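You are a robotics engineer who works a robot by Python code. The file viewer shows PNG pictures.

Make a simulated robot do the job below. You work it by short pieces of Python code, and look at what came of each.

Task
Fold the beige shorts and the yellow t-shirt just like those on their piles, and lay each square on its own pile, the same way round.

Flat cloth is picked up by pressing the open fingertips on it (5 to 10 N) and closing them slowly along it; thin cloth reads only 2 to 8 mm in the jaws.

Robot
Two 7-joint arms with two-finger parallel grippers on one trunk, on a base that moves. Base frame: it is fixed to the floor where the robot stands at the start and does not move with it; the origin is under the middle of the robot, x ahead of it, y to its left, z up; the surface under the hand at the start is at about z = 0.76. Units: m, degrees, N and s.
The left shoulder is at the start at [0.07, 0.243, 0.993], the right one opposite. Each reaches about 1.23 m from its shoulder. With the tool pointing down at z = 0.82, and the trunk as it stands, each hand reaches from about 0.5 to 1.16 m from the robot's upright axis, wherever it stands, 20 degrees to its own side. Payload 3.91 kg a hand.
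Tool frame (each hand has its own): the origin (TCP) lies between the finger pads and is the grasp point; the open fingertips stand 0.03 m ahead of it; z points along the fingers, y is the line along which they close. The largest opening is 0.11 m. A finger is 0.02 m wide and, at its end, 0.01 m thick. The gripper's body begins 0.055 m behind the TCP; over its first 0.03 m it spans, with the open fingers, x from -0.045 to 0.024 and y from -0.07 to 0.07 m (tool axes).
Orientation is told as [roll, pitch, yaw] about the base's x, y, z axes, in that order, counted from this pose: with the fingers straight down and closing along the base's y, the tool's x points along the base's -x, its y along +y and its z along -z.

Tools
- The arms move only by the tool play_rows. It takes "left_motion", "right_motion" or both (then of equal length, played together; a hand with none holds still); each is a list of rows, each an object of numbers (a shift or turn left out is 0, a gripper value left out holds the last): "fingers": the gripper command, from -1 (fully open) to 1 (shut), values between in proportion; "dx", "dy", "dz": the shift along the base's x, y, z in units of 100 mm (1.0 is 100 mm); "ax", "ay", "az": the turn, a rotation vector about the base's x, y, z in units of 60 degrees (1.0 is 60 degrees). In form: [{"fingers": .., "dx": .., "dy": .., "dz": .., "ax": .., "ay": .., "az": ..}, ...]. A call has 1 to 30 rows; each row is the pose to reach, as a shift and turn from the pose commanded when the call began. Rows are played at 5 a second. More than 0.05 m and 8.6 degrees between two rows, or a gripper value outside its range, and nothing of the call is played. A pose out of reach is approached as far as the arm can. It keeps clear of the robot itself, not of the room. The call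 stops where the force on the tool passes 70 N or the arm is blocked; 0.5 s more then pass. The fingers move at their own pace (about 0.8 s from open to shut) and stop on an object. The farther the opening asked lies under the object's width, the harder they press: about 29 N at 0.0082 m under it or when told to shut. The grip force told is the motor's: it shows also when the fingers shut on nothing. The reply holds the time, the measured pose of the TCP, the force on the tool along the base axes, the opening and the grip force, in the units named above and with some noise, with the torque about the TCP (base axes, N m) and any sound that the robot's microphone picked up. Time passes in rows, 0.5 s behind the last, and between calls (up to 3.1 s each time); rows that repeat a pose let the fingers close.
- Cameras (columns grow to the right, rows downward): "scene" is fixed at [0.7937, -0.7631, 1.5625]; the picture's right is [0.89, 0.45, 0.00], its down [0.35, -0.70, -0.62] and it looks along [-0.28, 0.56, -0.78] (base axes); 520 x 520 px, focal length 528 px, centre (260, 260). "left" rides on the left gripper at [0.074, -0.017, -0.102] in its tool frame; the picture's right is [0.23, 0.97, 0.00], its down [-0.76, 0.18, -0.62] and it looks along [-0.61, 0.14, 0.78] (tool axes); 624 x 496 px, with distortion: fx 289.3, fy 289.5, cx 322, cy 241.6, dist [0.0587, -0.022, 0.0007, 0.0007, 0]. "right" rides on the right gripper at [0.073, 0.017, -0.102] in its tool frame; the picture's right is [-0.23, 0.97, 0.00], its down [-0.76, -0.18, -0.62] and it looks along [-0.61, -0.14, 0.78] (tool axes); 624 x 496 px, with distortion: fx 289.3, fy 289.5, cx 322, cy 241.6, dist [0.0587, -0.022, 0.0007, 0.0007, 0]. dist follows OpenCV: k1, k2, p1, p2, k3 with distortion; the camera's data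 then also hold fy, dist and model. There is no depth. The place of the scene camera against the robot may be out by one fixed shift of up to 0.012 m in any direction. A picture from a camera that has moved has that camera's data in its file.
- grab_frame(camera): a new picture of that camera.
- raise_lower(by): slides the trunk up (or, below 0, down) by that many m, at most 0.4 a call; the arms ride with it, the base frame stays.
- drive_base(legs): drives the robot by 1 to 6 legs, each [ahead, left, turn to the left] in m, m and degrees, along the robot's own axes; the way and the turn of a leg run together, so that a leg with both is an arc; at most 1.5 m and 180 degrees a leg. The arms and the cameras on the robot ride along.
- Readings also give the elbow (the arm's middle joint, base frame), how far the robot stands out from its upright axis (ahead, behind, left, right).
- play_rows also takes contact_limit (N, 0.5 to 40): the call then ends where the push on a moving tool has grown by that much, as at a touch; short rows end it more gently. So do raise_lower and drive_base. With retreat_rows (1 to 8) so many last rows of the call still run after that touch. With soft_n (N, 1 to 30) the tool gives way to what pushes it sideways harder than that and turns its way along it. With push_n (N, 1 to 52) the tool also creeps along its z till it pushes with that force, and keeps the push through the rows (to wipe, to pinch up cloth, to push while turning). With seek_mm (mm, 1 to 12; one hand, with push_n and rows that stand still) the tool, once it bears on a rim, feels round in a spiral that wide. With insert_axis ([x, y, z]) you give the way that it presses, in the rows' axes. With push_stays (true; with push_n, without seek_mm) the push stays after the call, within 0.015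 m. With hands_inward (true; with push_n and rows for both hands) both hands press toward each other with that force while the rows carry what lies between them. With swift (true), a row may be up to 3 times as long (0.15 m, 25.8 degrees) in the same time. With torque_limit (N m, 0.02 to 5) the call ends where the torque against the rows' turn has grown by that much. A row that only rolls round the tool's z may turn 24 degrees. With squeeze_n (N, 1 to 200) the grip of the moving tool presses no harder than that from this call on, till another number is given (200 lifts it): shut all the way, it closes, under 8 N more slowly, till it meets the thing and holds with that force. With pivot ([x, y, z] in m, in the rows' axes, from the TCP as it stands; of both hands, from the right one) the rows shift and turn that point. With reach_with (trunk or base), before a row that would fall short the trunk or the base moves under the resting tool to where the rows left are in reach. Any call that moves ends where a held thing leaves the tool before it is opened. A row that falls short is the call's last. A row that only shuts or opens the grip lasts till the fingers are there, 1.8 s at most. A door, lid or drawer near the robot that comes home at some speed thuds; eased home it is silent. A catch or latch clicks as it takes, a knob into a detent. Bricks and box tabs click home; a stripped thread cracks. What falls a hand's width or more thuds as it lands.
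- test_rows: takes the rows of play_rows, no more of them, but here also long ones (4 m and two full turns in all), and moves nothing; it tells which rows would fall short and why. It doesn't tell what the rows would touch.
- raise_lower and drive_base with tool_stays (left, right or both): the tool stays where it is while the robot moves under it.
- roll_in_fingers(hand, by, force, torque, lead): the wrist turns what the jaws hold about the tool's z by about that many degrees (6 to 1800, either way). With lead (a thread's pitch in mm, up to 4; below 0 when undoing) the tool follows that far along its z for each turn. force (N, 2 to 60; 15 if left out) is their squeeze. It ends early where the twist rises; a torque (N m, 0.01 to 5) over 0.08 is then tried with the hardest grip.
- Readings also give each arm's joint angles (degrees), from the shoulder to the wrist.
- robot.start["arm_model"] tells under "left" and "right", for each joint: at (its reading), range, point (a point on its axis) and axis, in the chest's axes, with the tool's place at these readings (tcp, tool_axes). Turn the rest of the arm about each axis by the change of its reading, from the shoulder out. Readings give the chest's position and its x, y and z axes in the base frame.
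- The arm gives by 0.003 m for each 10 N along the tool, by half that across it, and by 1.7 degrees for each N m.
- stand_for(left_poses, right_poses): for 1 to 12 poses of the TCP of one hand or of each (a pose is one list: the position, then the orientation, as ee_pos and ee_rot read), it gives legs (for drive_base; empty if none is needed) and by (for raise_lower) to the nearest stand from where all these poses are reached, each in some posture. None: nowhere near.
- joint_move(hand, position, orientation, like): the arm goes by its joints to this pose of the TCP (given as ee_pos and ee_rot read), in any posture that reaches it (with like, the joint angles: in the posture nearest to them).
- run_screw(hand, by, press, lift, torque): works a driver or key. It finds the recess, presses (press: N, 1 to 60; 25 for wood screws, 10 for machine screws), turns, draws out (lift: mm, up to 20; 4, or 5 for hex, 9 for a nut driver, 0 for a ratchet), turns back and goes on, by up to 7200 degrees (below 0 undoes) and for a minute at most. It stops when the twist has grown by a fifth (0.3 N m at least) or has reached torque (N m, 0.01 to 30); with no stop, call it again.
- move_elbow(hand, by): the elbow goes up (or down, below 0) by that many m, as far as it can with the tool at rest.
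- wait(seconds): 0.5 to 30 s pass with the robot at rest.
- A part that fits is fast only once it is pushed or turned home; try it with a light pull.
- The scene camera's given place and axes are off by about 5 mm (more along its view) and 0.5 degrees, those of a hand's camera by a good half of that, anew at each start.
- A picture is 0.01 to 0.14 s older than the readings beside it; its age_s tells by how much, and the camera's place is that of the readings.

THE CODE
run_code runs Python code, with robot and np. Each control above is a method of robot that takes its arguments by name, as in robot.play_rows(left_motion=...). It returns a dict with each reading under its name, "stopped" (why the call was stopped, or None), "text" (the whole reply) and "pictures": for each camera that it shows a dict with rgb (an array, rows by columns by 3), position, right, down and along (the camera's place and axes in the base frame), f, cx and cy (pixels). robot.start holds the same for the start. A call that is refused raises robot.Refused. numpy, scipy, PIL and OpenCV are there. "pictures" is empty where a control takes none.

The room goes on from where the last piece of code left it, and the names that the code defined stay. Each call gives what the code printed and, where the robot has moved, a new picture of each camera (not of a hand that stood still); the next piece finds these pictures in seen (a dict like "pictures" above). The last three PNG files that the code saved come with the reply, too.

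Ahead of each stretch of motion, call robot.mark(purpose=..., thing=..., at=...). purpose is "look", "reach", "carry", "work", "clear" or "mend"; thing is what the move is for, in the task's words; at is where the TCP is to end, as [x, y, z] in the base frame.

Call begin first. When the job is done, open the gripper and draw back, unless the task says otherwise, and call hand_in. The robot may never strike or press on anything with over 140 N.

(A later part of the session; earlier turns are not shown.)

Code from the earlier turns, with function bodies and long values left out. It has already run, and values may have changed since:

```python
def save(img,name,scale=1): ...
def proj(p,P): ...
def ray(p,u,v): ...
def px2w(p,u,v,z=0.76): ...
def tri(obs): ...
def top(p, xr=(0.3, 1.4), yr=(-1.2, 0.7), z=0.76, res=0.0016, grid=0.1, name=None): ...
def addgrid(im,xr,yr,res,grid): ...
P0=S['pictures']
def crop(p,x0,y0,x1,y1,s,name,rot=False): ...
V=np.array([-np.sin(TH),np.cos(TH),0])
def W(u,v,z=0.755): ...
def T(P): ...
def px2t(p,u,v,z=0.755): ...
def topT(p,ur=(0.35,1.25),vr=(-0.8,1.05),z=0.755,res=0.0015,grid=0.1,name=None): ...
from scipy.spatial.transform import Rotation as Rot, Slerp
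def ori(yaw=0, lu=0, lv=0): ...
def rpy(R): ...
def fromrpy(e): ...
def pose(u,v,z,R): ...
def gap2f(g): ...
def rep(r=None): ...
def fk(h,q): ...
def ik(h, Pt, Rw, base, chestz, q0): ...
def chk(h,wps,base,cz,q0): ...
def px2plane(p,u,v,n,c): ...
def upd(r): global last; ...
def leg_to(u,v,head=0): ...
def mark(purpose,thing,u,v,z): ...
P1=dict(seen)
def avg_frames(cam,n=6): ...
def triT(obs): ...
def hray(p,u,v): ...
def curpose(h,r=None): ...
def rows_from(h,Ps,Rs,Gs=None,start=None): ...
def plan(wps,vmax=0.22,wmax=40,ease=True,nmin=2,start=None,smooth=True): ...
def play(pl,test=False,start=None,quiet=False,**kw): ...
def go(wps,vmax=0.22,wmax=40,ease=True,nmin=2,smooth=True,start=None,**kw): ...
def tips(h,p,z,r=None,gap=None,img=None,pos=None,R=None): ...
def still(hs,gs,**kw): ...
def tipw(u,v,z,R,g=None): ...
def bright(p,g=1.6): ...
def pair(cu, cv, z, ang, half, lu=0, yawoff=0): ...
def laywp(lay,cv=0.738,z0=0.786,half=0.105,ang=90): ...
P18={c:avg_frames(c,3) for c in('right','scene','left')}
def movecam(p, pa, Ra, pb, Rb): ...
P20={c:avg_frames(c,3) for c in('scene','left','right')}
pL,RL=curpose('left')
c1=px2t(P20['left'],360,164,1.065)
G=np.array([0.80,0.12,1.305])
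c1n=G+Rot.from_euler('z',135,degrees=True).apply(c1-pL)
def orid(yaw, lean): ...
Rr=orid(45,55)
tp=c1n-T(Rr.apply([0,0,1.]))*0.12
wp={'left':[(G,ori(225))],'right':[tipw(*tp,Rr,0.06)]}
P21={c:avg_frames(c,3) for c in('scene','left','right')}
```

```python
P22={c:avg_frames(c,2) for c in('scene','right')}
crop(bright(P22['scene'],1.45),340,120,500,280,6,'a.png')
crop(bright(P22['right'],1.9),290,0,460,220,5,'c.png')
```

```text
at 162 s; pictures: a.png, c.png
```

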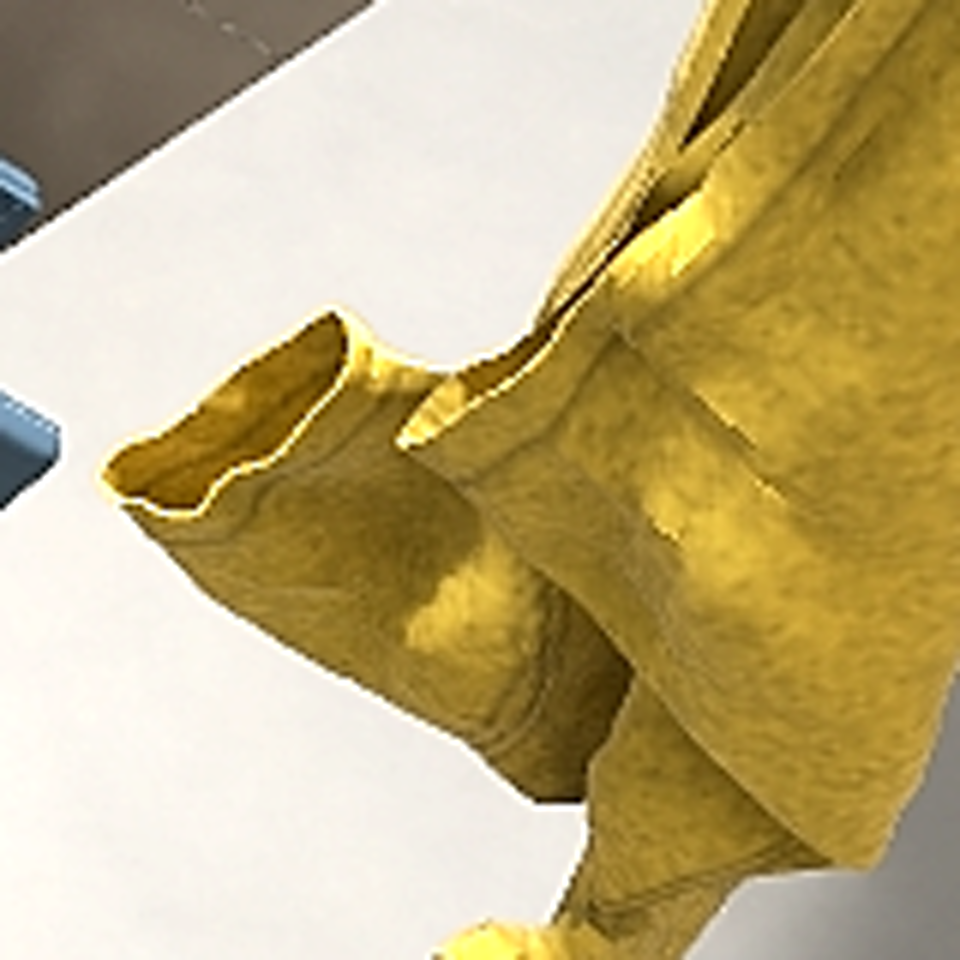

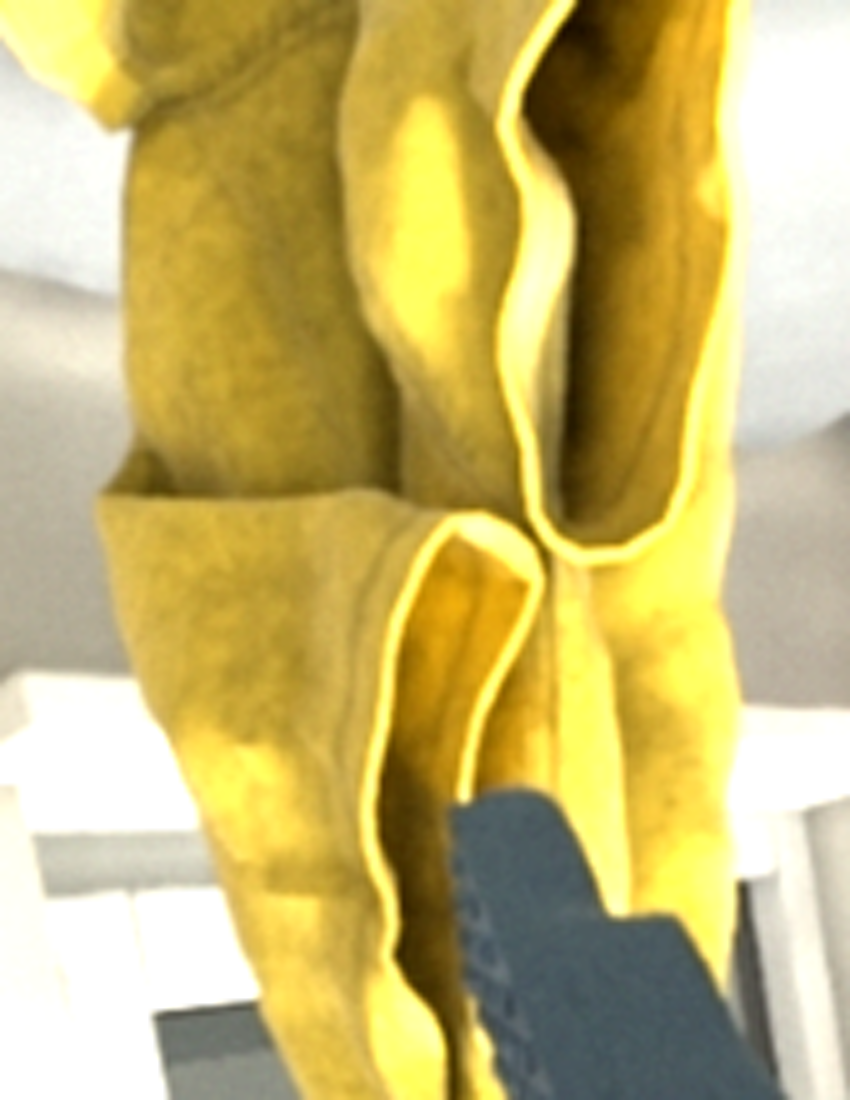

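```python
def s_(x,y): return (P22['scene'],340+x/6,120+y/6)
def r_(x,y): return (P22['right'],290+x/5,y/5)
for n,a,b in[('corner',(402,443),(460,515)),('loop back',(455,378),(538,580)),('hem up',(610,275),(388,960)),('hem mid',(530,365),(372,790)),('seam far',(875,865),(100,493)),('cuff top',(332,310),(590,558)),('cuff side',(195,515),(505,110))]:
    print(n,triT([s_(*a),r_(*b)]))
```

```text
corner (array([0.7654, 0.0687, 1.0577]), [[0.5, -1.8], [-2.4, -2.1]])
loop back (array([0.7648, 0.0856, 1.067 ]), [[0.4, -2.0], [-2.4, -2.1]])
hem up (array([0.7978, 0.0714, 1.1248]), [[0.1, -0.6], [-0.6, -0.5]])
hem mid (array([0.7898, 0.0666, 1.0963]), [[0.0, -0.0], [-0.0, -0.0]])
seam far (array([0.893 , 0.1012, 0.9923]), [[0.7, -1.2], [-1.2, -1.1]])
cuff top (array([0.7403, 0.0676, 1.0776]), [[-0.1, 0.6], [0.8, 0.7]])
cuff side (array([0.7308, 0.0463, 1.0237]), [[0.6, -1.5], [-2.5, -2.6]])
at 162 s; pictures: none, as the robot has not moved
```

```python
Rr=orid(8,45); ax=T(Rr.apply([0,0,1.])); gp=np.array([0.793,0.077,1.073])
w=tipw(*(gp-ax*0.045),Rr,0.036)
mark('reach','yellow t-shirt',*w[0])
r=go({'right':[tipw(*(gp-ax*0.085+[0,-0.012,0]),orid(15,47),0.04),w]},vmax=0.12)
P23={c:avg_frames(c,2) for c in('scene','right')}
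im=bright(P23['right'],1.9)['rgb']; im=tips('right',P23['right'],None,img=im,pos=np.array(tipw(*gp,Rr)[0]),R=Rr)
save(im[0:280,200:460],'c.png',4)
im=bright(P23['scene'],1.45)['rgb']; im=tips('right',P23['scene'],None,img=im,pos=np.array(tipw(*gp,Rr)[0]),R=Rr)
save(im[100:280,330:500],'a.png',5.5)
```

```text
9 rows: every row is in reach
t 164.4 stopped None
left T [0.8    0.1199 1.3052] rpyT [-2.000e-01  1.000e-01 -1.352e+02] F [ 0.2 -0.  -0.7] gap 0.0028 grip 11.9 q [127.5, 0.3, -117.6, 77.9, -46.8, 76.6, 108.0] elb [0.54 0.55 1.59]
right T [0.7407 0.0708 1.1258] rpyT [  0.2 -44.9   8. ] F [ 0.3 -0.3  0.4] gap 0.0374 grip 0.0 q [81.8, 65.4, -81.9, 130.9, 48.2, -69.3, 63.3] elb [ 0.35 -0.38  1.25]
base T [0.028 0.344] head -0.3 chest z 1.2767 out [0.83, 0.27, 0.32, 0.81]
at 165 s; pictures: scene, right, c.png, a.png
```

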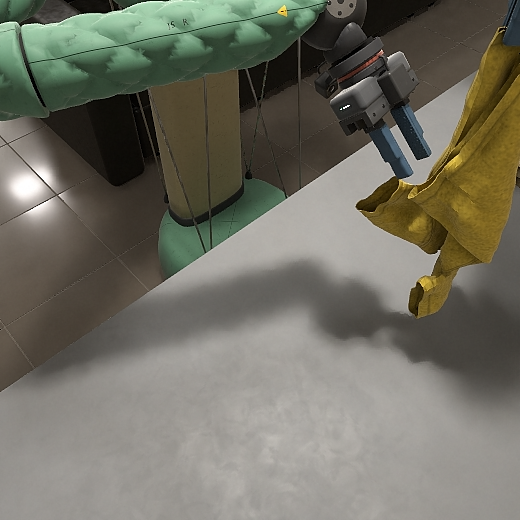

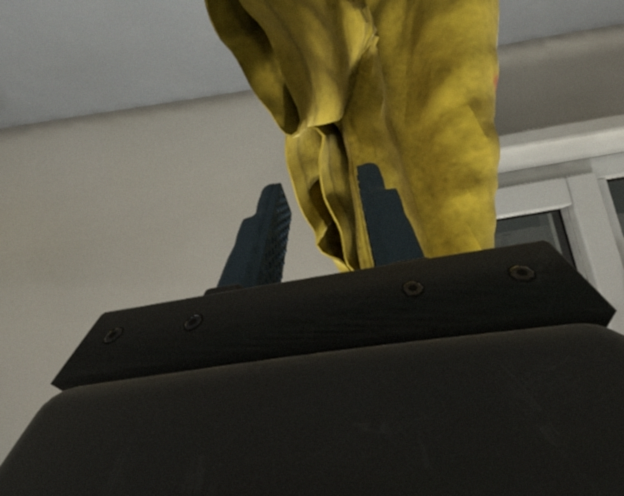

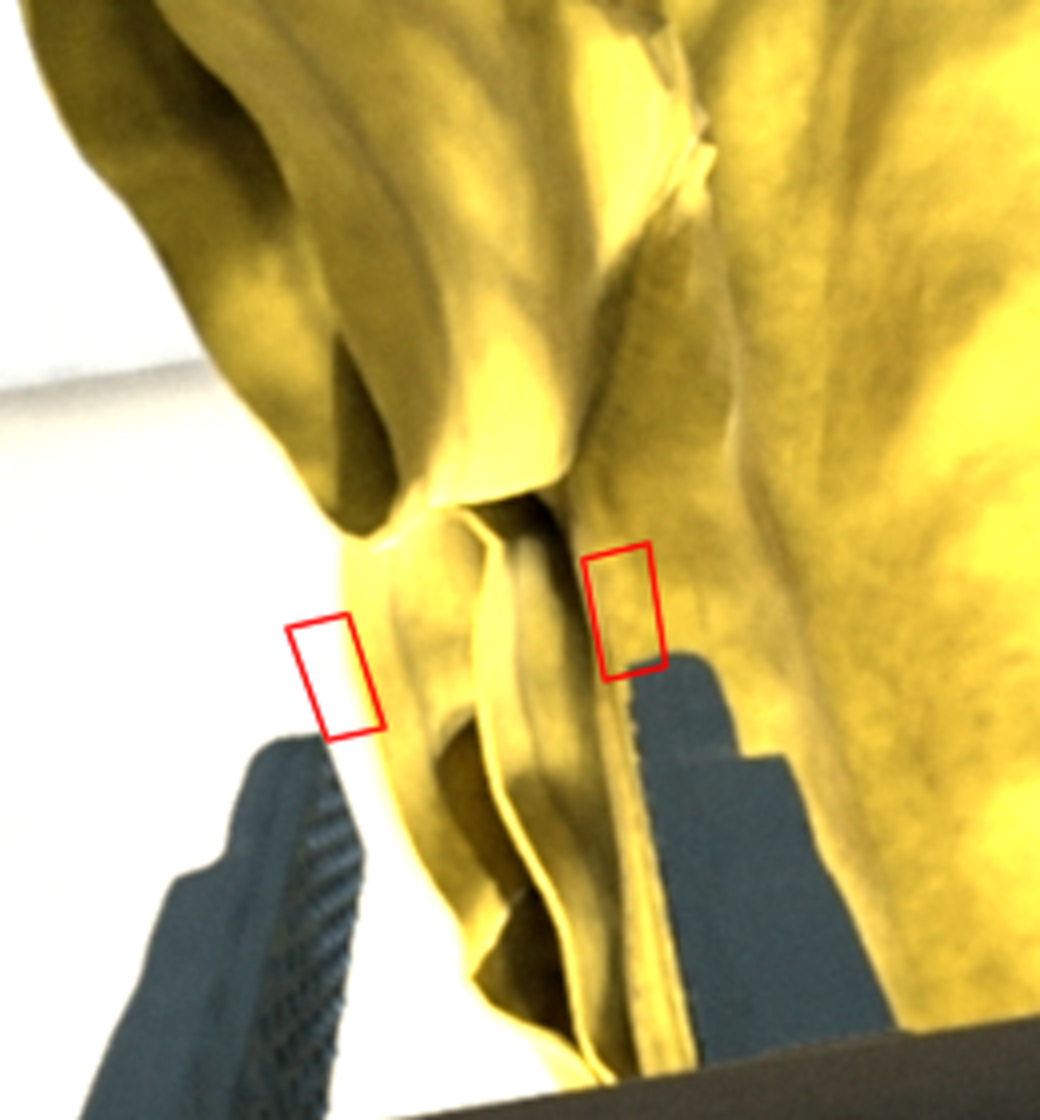

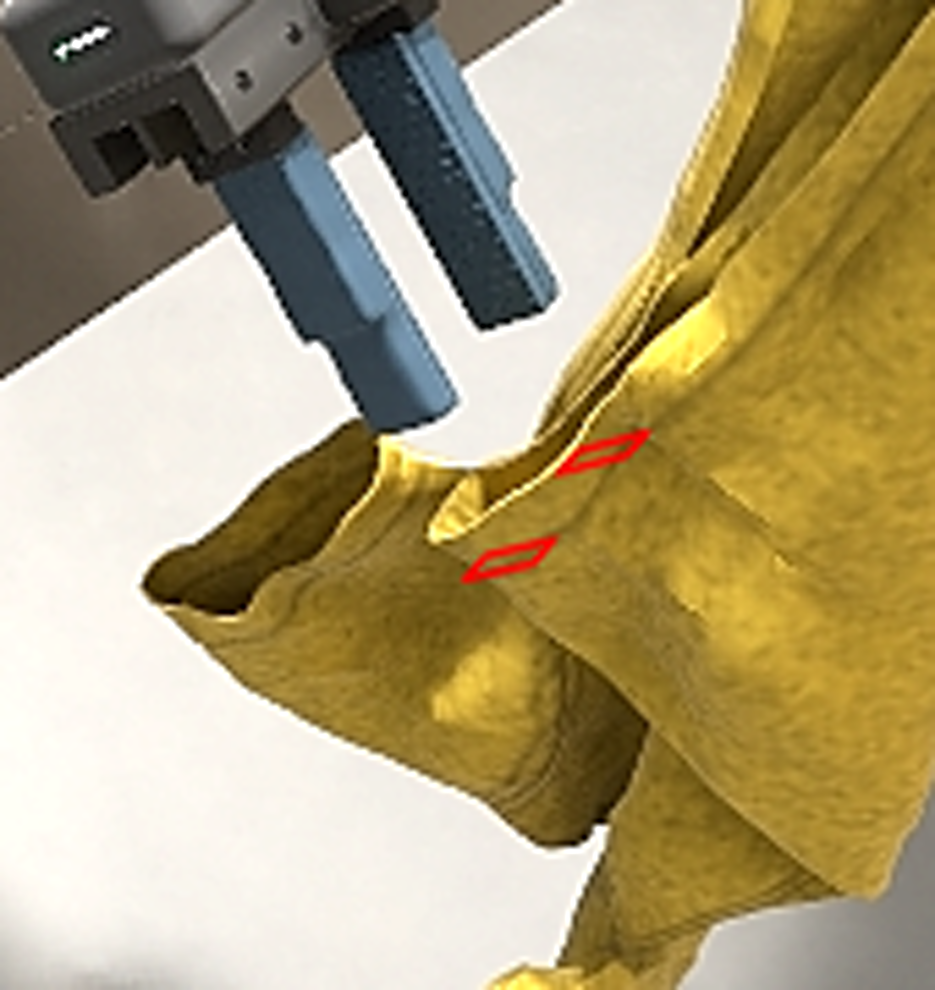

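```python
gp=np.array([0.795,0.0705,1.072])
w=tipw(*gp,Rr); mark('reach','yellow t-shirt',*w[0])
r=go({'right':[tipw(*(gp-ax*0.028),Rr),w]},vmax=0.05,quiet=True)
Pa=avg_frames('right',2)
r=still(['right'],[0.0],squeeze_n=12); rep()
Pb=avg_frames('right',2)
save(np.hstack([bright(Pa,1.8)['rgb'][20:300,200:460],bright(Pb,1.8)['rgb'][20:300,200:460]]),'a.png',2.3)
```

```text
7 rows: every row is in reach
t 169.2 stopped None
left T [0.8003 0.12   1.3051] rpyT [-2.000e-01  1.000e-01 -1.352e+02] F [ 0.2 -0.2 -0.6] gap 0.0028 grip 12.1 q [127.5, 0.3, -117.6, 77.9, -46.8, 76.6, 108.0] elb [0.54 0.55 1.59]
right T [0.7736 0.0669 1.0937] rpyT [ -0.1 -45.1   7.9] F [ 0.5 -0.   0.1] gap 0.0024 grip 12.3 q [79.0, 63.6, -82.5, 126.6, 45.1, -66.5, 62.5] elb [ 0.36 -0.37  1.23]
base T [0.028 0.344] head -0.3 chest z 1.2766 out [0.83, 0.27, 0.32, 0.8]
at 170 s; pictures: scene, right, a.png
```

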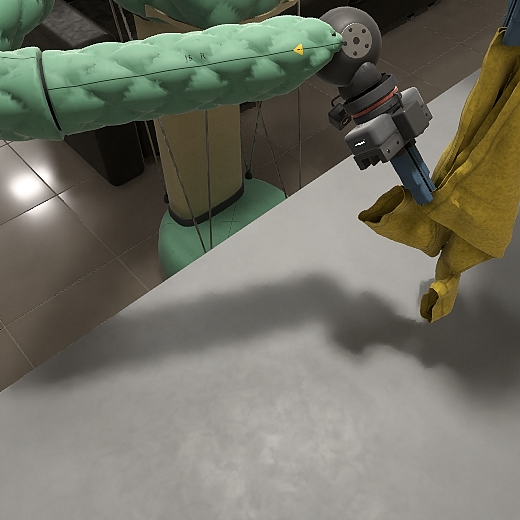

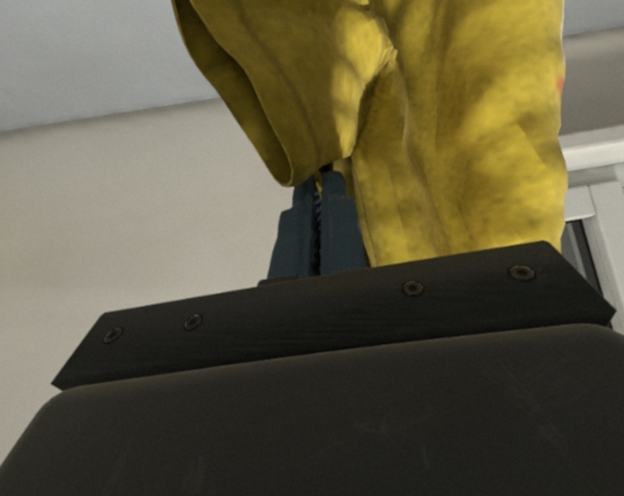

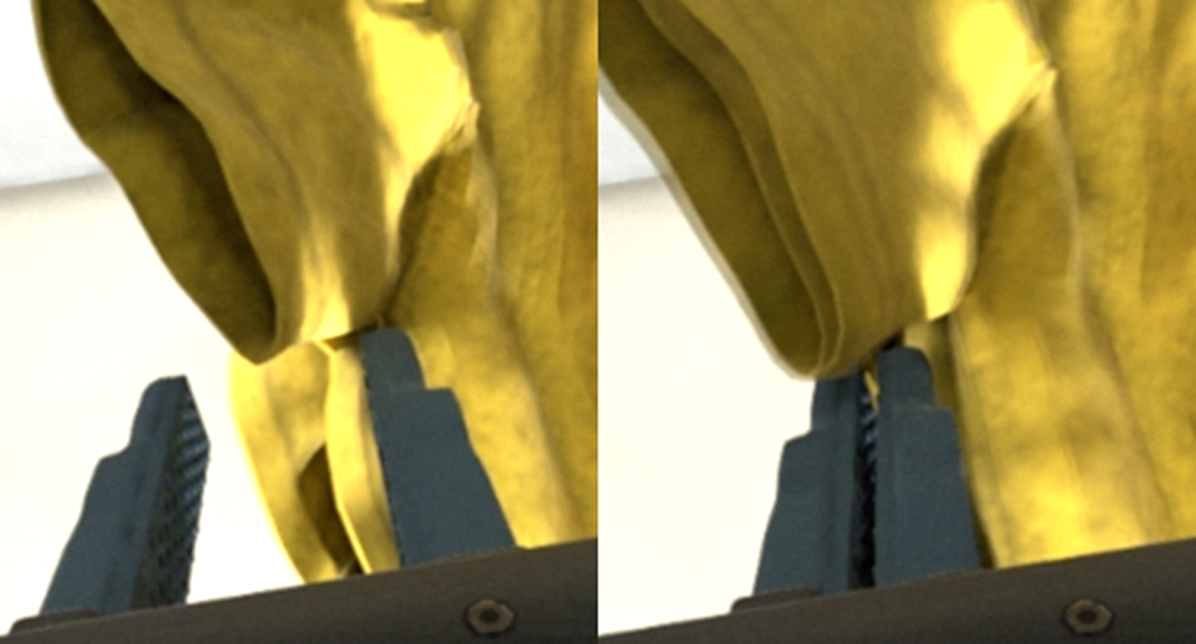

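```python
wp={'left':[tipw(0.785,0.115,1.255,ori(215)),tipw(0.74,0.085,1.235,ori(200)),tipw(0.70,0.02,1.22,ori(188)),tipw(0.675,-0.05,1.21,ori(180))],
    'right':[tipw(0.79,-0.005,1.11,orid(50,40)),tipw(0.81,-0.07,1.16,orid(100,25)),tipw(0.86,-0.08,1.20,orid(145,10)),tipw(0.88,-0.05,1.21,ori(180))]}
pl=plan(wp,vmax=0.15,wmax=40)
def tipd(pl): 
    return np.round([np.linalg.norm((W(*pl['left'][0][i])+pl['left'][1][i].apply([0,0,.03]))-(W(*pl['right'][0][i])+pl['right'][1][i].apply([0,0,.03]))) for i in range(len(pl['left'][0]))],3)
print(tipd(pl))
if play(pl,test=True):
    mark('work','yellow t-shirt',0.88,-0.05,1.24); r=play(pl)
```

```text
[0.206 0.202 0.197 0.194 0.191 0.188 0.187 0.187 0.188 0.189 0.189 0.188
 0.184 0.182 0.181 0.182 0.185 0.188 0.191 0.193 0.195 0.199 0.203 0.205]
24 rows: every row is in reach
t 175.1 stopped None
left T [ 0.674  -0.0497  1.2402] rpyT [ 3.000e-01  1.000e-01 -1.798e+02] F [-0.  -0.2 -0.3] gap 0.0028 grip 12.1 q [121.8, -11.8, -107.8, 78.2, -53.9, 74.8, 80.9] elb [0.55 0.44 1.54]
right T [ 0.8804 -0.05    1.2396] rpyT [1.000e-01 1.000e-01 1.798e+02] F [ 0.1  0.  -0.4] gap 0.0024 grip 12.1 q [96.3, 51.7, -81.6, 88.4, 92.9, -103.1, -143.0] elb [ 0.46 -0.3   1.32]
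base T [0.028 0.344] head -0.3 chest z 1.2769 out [0.96, 0.27, 0.32, 0.74]
at 175 s; pictures: scene, right, left
```

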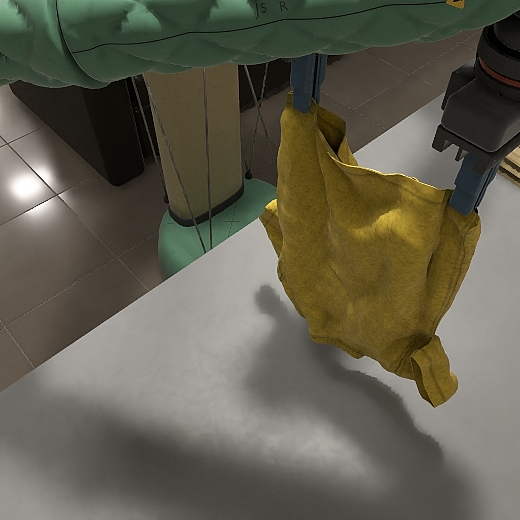

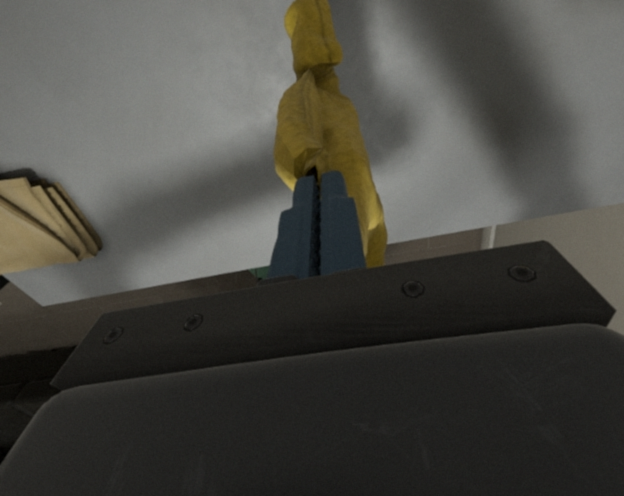

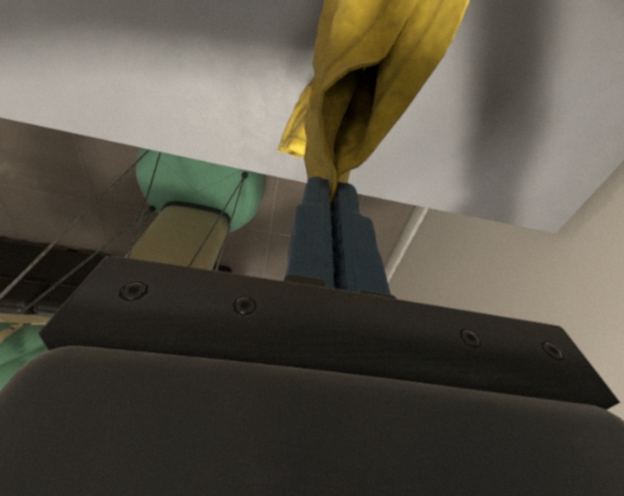

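```python
mark('work','yellow t-shirt',0.90,-0.05,1.24)
r=go({'left':[tipw(0.658,-0.05,1.21,ori(180))],'right':[tipw(0.897,-0.05,1.21,ori(180))]},vmax=0.03)
P24={c:avg_frames(c,2) for c in('scene','left')}
crop(bright(P24['scene'],1.4),230,50,520,430,3,'a.png')
```

```text
3 rows: every row is in reach
t 176.4 stopped None
left T [ 0.6584 -0.0504  1.2397] rpyT [-1.000e-01 -3.000e-01 -1.797e+02] F [-0.2 -0.5 -0.5] gap 0.0028 grip 12.3 q [122.3, -11.9, -107.5, 79.7, -53.5, 74.8, 82.2] elb [0.55 0.44 1.55]
right T [ 0.8972 -0.0504  1.2394] rpyT [   0.     0.  -179.7] F [-0.2  0.2 -0.2] gap 0.0024 grip 12.4 q [96.1, 50.2, -81.5, 85.5, 92.4, -103.1, -144.9] elb [ 0.47 -0.29  1.32]
base T [0.028 0.344] head -0.3 chest z 1.2769 out [0.97, 0.27, 0.32, 0.73]
at 177 s; pictures: scene, right, left, a.png
```

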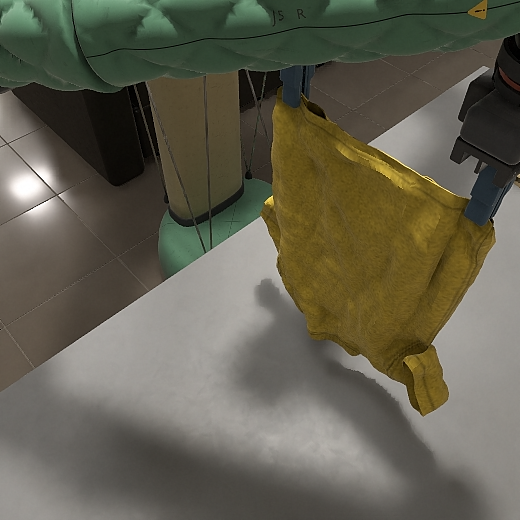

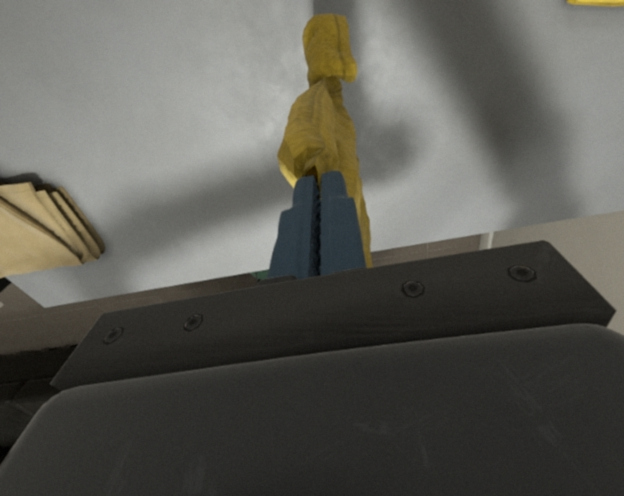

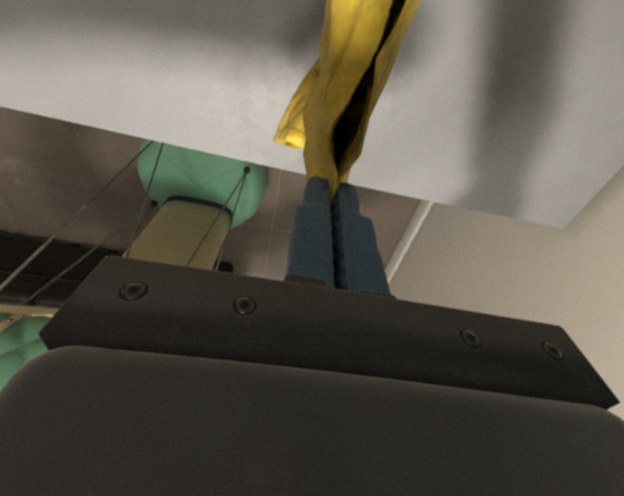

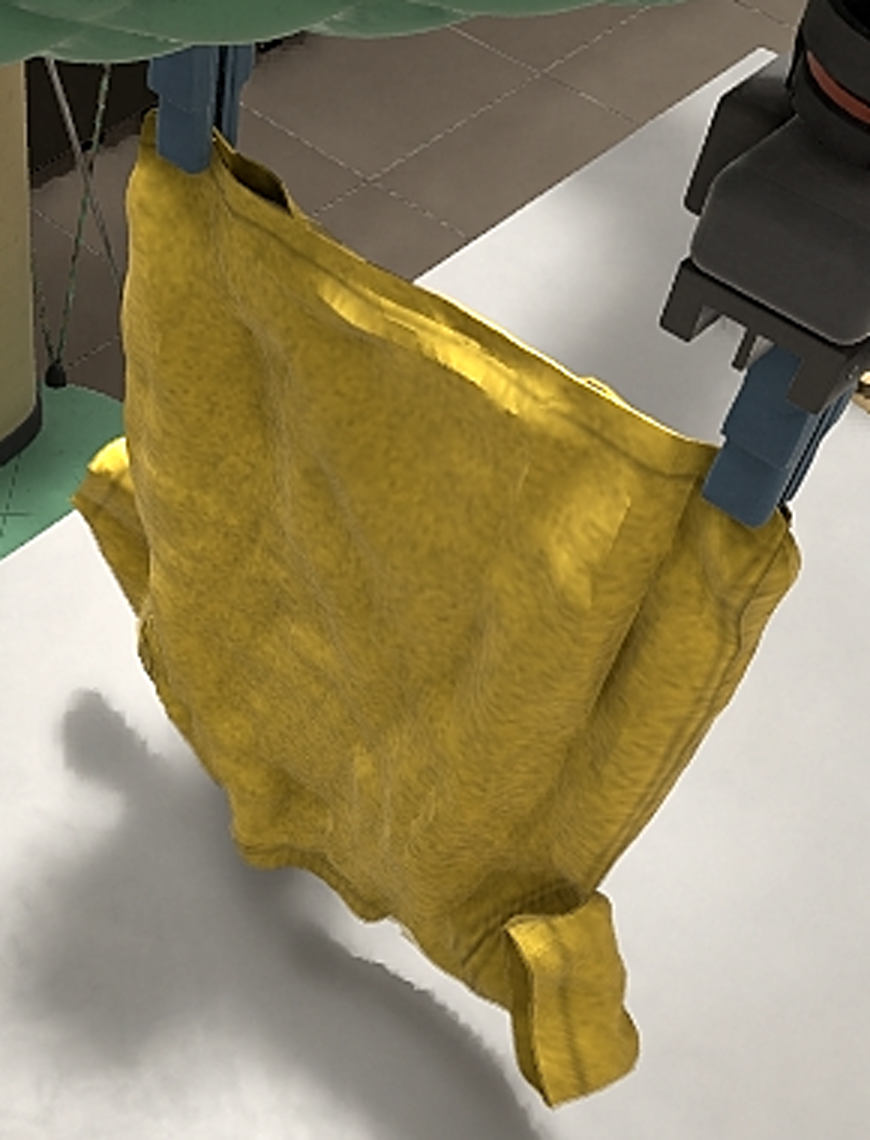

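```python
for a,b in[(333,343),(313,338),(355,356),(415,418),(255,216)]:
    print([np.round(T(px2plane(P24['scene'],a,b,V,vv)),3) for vv in(-0.05,-0.03)])
def hemwp(path,ul=0.655,ur=0.90):
    return {'left':[tipw(ul,v,z,ori(180,0,-l)) for v,z,l in path],'right':[tipw(ur,v,z,ori(180,0,-l)) for v,z,l in path]}
for lf in(50,42):
    path=[(-0.10,1.16,0),(-0.085,1.12,0),(-0.02,1.085,5),(0.08,1.03,14),(0.17,0.95,26),(0.24,0.86,lf-6),(0.28,0.805,lf),(0.32,0.782,lf)]
    play(plan(hemwp(path),vmax=0.2),test=True)
```

```text
[array([ 0.774, -0.05 ,  0.799]), array([ 0.762, -0.03 ,  0.76 ])]
[array([ 0.733, -0.05 ,  0.763]), array([ 0.718, -0.03 ,  0.722])]
[array([ 0.818, -0.05 ,  0.816]), array([ 0.808, -0.03 ,  0.777])]
[array([ 0.942, -0.05 ,  0.79 ]), array([ 0.939, -0.03 ,  0.75 ])]
[array([ 0.586, -0.05 ,  0.956]), array([ 0.564, -0.03 ,  0.925])]
19 rows: every row is in reach
19 rows: every row is in reach
at 179 s; pictures: scene
```

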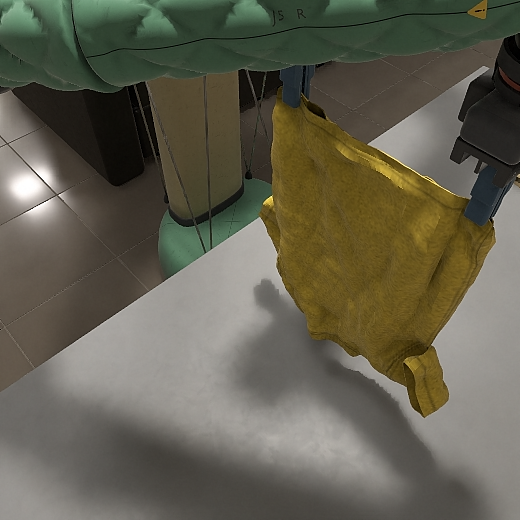

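```python
for a,b in[(322,351),(335,366),(352,372),(380,385),(265,281),(435,462)]:
    print(np.round(px2t(P24['scene'],a,b,0.76),3))
for vv in(-0.06,-0.07,-0.08,-0.09):
    print(vv,[np.round(T(px2plane(P24['scene'],a,b,V,vv)),3) for a,b in[(313,338),(355,356)]])
print(triT([(P24['scene'],255,216),(P24['left'],274,141)]))
print(triT([(P24['scene'],415,418),(P24['right'],340,14)]),triT([(P24['scene'],399,358),(P24['right'],356,76)]))
```

```text
[ 0.759 -0.056  0.76 ]
[ 0.794 -0.06   0.76 ]
[ 0.82  -0.048  0.76 ]
[ 0.867 -0.032  0.76 ]
[ 0.585 -0.025  0.76 ]
[ 1.001 -0.068  0.76 ]
-0.06 [array([ 0.74 , -0.06 ,  0.784]), array([ 0.823, -0.06 ,  0.835])]
-0.07 [array([ 0.747, -0.07 ,  0.805]), array([ 0.829, -0.07 ,  0.855])]
-0.08 [array([ 0.754, -0.08 ,  0.826]), array([ 0.834, -0.08 ,  0.874])]
-0.09 [array([ 0.762, -0.09 ,  0.847]), array([ 0.839, -0.09 ,  0.893])]
(array([ 5.447e-01, -3.000e-04,  8.825e-01]), [[5.4, 2.4], [2.1, 6.7]])
Traceback (most recent call last):
  File "code80", line 7, in <module>
    print(triT([(P24['scene'],415,418),(P24['right'],340,14)]),triT([(P24['scene'],399,358),(P24['right'],356,76)]))
                                        ~~~^^^^^^^^^
KeyError: 'right'
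at 179 s; pictures: none, as the robot has not moved
```

```python
path=[(-0.11,1.198,0),(-0.06,1.168,0),(0.02,1.122,5),(0.105,1.075,13),(0.19,1.01,24),(0.255,0.92,35),(0.297,0.83,44),(0.32,0.795,47),(0.345,0.783,47)]
mark('work','yellow t-shirt',0.90,0.367,0.803)
r=go(hemwp(path,0.655,0.900),vmax=0.2)
P25={c:avg_frames(c,2) for c in('scene',)}
topT(bright(P25['scene'],1.1),(0.48,1.1),(-0.15,0.45),z=0.765,res=0.0006,grid=0.05,name='a.png')
```

```text
20 rows: every row is in reach
t 183.8 stopped None
left T [0.6555 0.3682 0.8039] rpyT [ 4.720e+01  1.000e-01 -1.798e+02] F [1.4 1.2 0.2] gap 0.0028 grip 11.7 q [84.0, 40.5, -122.8, 111.9, -77.9, 14.0, 50.4] elb [0.53 0.91 1.21]
right T [0.9001 0.3694 0.8041] rpyT [4.710e+01 1.000e-01 1.799e+02] F [ 0.3 -0.1  0.1] gap 0.0024 grip 12.5 q [78.3, -0.8, -112.6, 56.6, 68.8, -105.9, -118.6] elb [0.62 0.14 1.15]
base T [0.028 0.344] head -0.3 chest z 1.2773 out [0.97, 0.27, 0.67, 0.32]
at 184 s; pictures: scene, right, left, a.png
```

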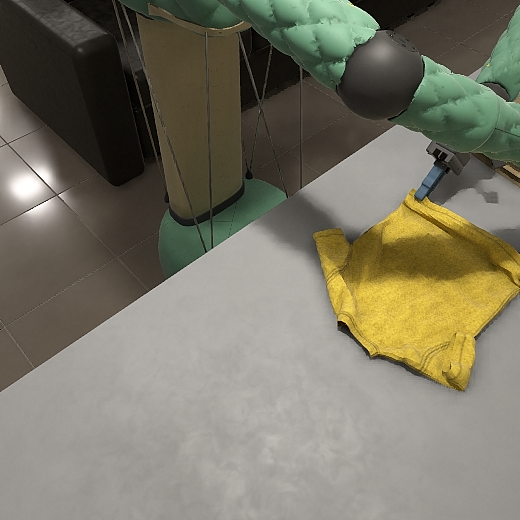

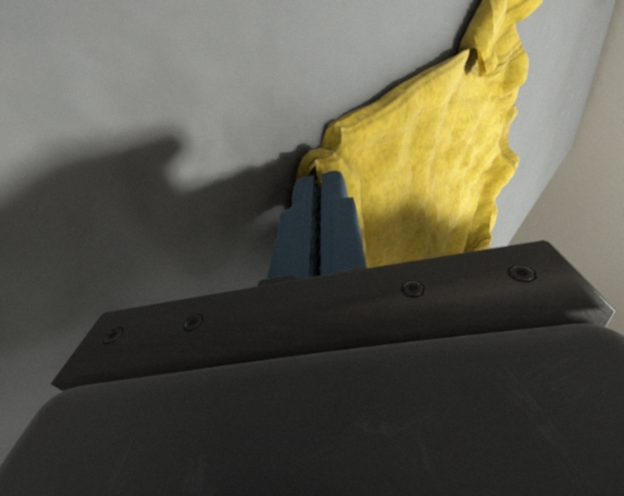

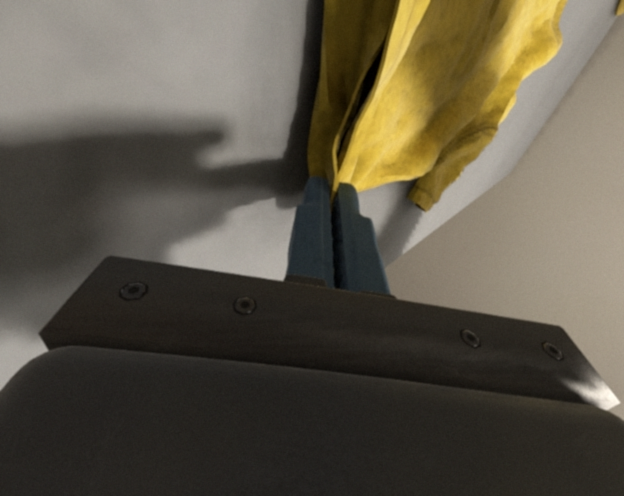

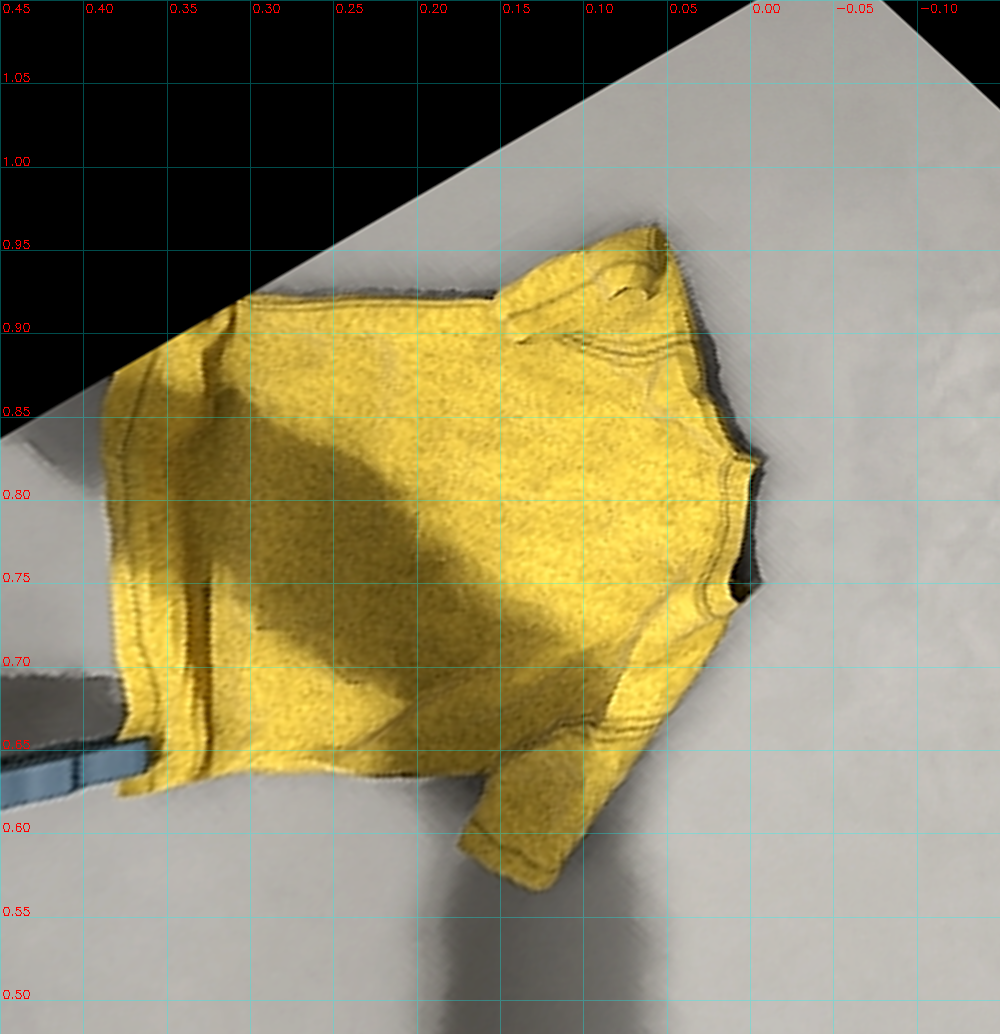

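```python
mark('clear','yellow t-shirt',0.90,0.43,0.87)
r=still(['left','right'],[0.022])
r=go(hemwp([(0.375,0.797,47),(0.405,0.85,40)],0.655,0.900),vmax=0.12)
P26={c:avg_frames(c,2) for c in('scene',)}
topT(bright(P26['scene'],1.1),(0.48,1.1),(-0.15,0.45),z=0.765,res=0.0006,grid=0.05,name='a.png')
crop(bright(P18['left'],1.2),160,0,270,80,10,'b.png')
crop(bright(P21['left'],1.2),445,205,550,290,10,'c.png')
```

```text
6 rows: every row is in reach
t 187.0 stopped None
left T [0.6544 0.4239 0.8729] rpyT [ 39.7   0.  179.9] F [1.1 0.8 0. ] gap 0.0217 grip 0.0 q [94.5, 45.4, -126.1, 118.1, -81.0, 22.6, 57.1] elb [0.5  0.95 1.29]
right T [0.8997 0.4247 0.8731] rpyT [  39.9   -0.3 -179.8] F [ 0.5 -0.1  0. ] gap 0.0224 grip 0.0 q [81.8, -1.5, -107.2, 59.4, 72.6, -106.3, -118.2] elb [0.63 0.15 1.19]
base T [0.028 0.344] head -0.2 chest z 1.2769 out [0.97, 0.27, 0.71, 0.31]
at 187 s; pictures: scene, right, left, a.png, b.png, c.png
```

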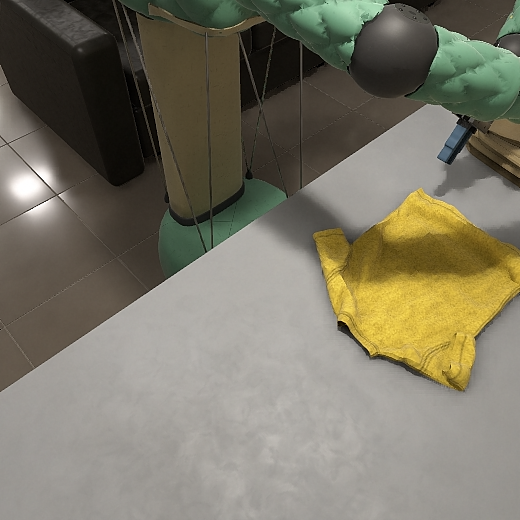

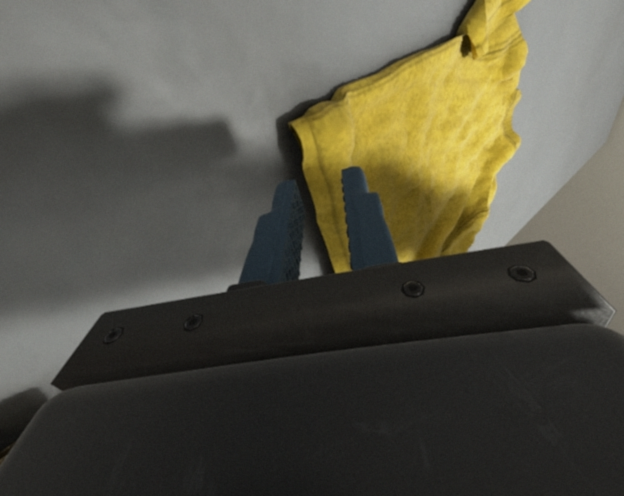

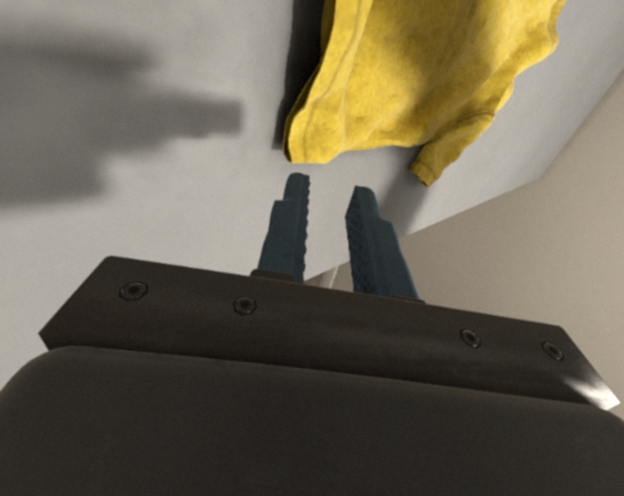

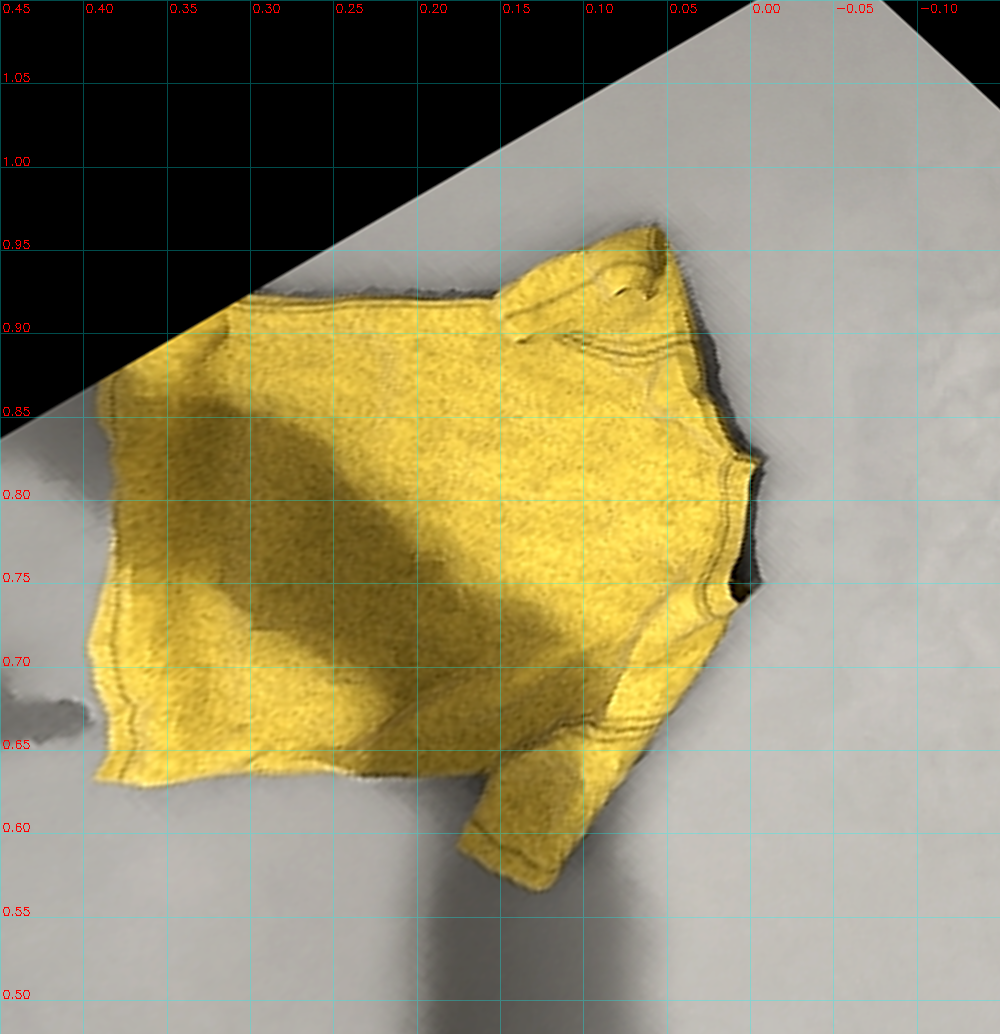

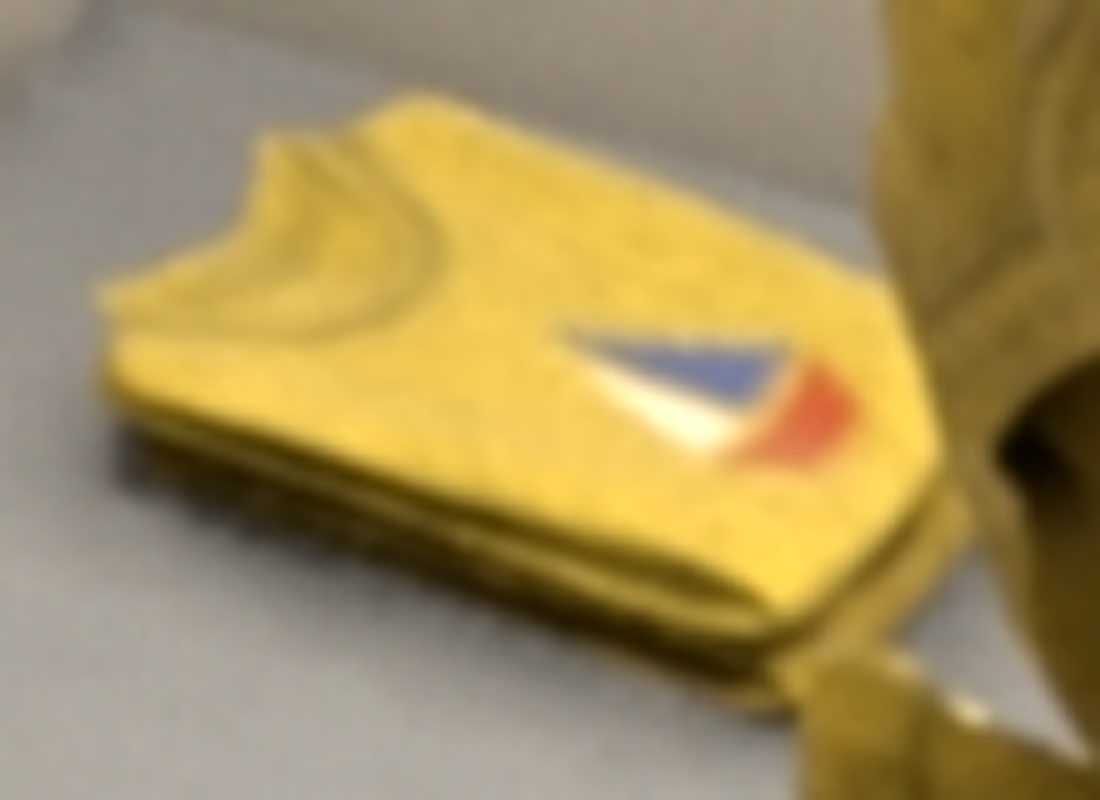

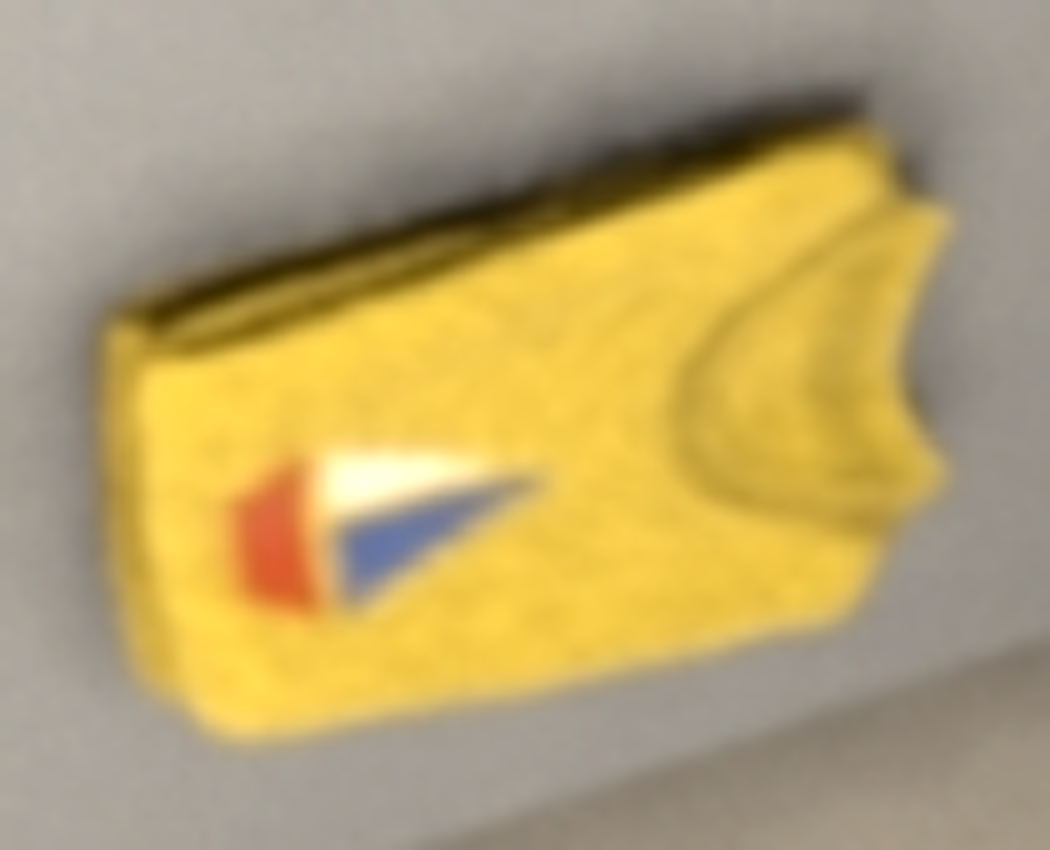

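```python
A,Bq,C,D=P0['right'],P1['right'],P21['left'],P18['left']
PT={}
for n,obs in {'nearR':[(A,32,127),(Bq,264.7,180),(C,466.5,278.8)],'nearL':[(A,187,167),(Bq,331.7,175.8),(C,459,241.5),(D,238.5,61.2)],
 'shR':[(A,56,243.4),(Bq,273.3,239.2),(C,529,266.8),(D,202,9.5)],'shL':[(Bq,336.7,236.3),(C,531.5,218.5),(D,171,37)],
 'colR':[(A,95,262),(Bq,289.7,245),(C,539.5,252.5),(D,186.5,13.5)],'colL':[(Bq,324.7,242.2),(C,540.2,226.2),(D,169.8,29.8)],
 'sail':[(A,118,216),(Bq,300.3,214.2),(C,500.5,253),(D,215,32.8)]}.items():
    X,e=triT(obs); PT[n]=X; print(n,X,e)
n0=(PT['nearR']+PT['nearL'])/2; c0=(PT['colR']+PT['colL'])/2; s0=(PT['shR']+PT['shL'])/2
print('near w',np.linalg.norm(PT['nearR']-PT['nearL']),'sh w',np.linalg.norm(PT['shR']-PT['shL']),'len collar',np.linalg.norm(c0-n0),'len sh',np.linalg.norm(s0-n0),'collar w',np.linalg.norm(PT['colR']-PT['colL']))
print('angle',np.degrees(np.arctan2((c0-n0)[1],(c0-n0)[0])),n0,c0,s0)
```

```text
nearR [ 0.8663 -0.5674  0.7934] [[-2.2, 1.4], [-0.1, 1.4], [-1.9, -0.8]]
nearL [ 0.8897 -0.4168  0.793 ] [[-0.8, 1.7], [-0.4, 0.6], [-1.4, -0.9], [0.2, -0.5]]
shR [ 1.0278 -0.6052  0.796 ] [[-0.0, 2.5], [-0.6, 0.2], [-0.9, -1.2], [0.8, -0.0]]
shL [ 1.0602 -0.4399  0.793 ] [[-0.2, 0.2], [-0.9, -0.1], [-0.6, -0.5]]
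colR [ 1.0607 -0.5702  0.7914] [[-0.4, 1.6], [-0.4, 0.3], [-1.1, -0.7], [0.2, 0.0]]
colL [ 1.0748 -0.4761  0.7907] [[-0.3, 0.5], [-1.3, -0.8], [-0.4, -0.9]]
sail [ 0.972  -0.5146  0.7927] [[-1.2, 2.1], [-0.4, 0.4], [-1.6, -1.1], [0.2, -0.3]]
near w 0.15240761135848827 sh w 0.16847210451585146 len collar 0.19228569239545618 len sh 0.16877467967678092 collar w 0.09515308718060599
angle -9.293308599397124 [ 0.878  -0.4921  0.7932] [ 1.06775 -0.52315  0.79105] [ 1.044   -0.52255  0.7945 ]
at 187 s; pictures: none, as the robot has not moved
```

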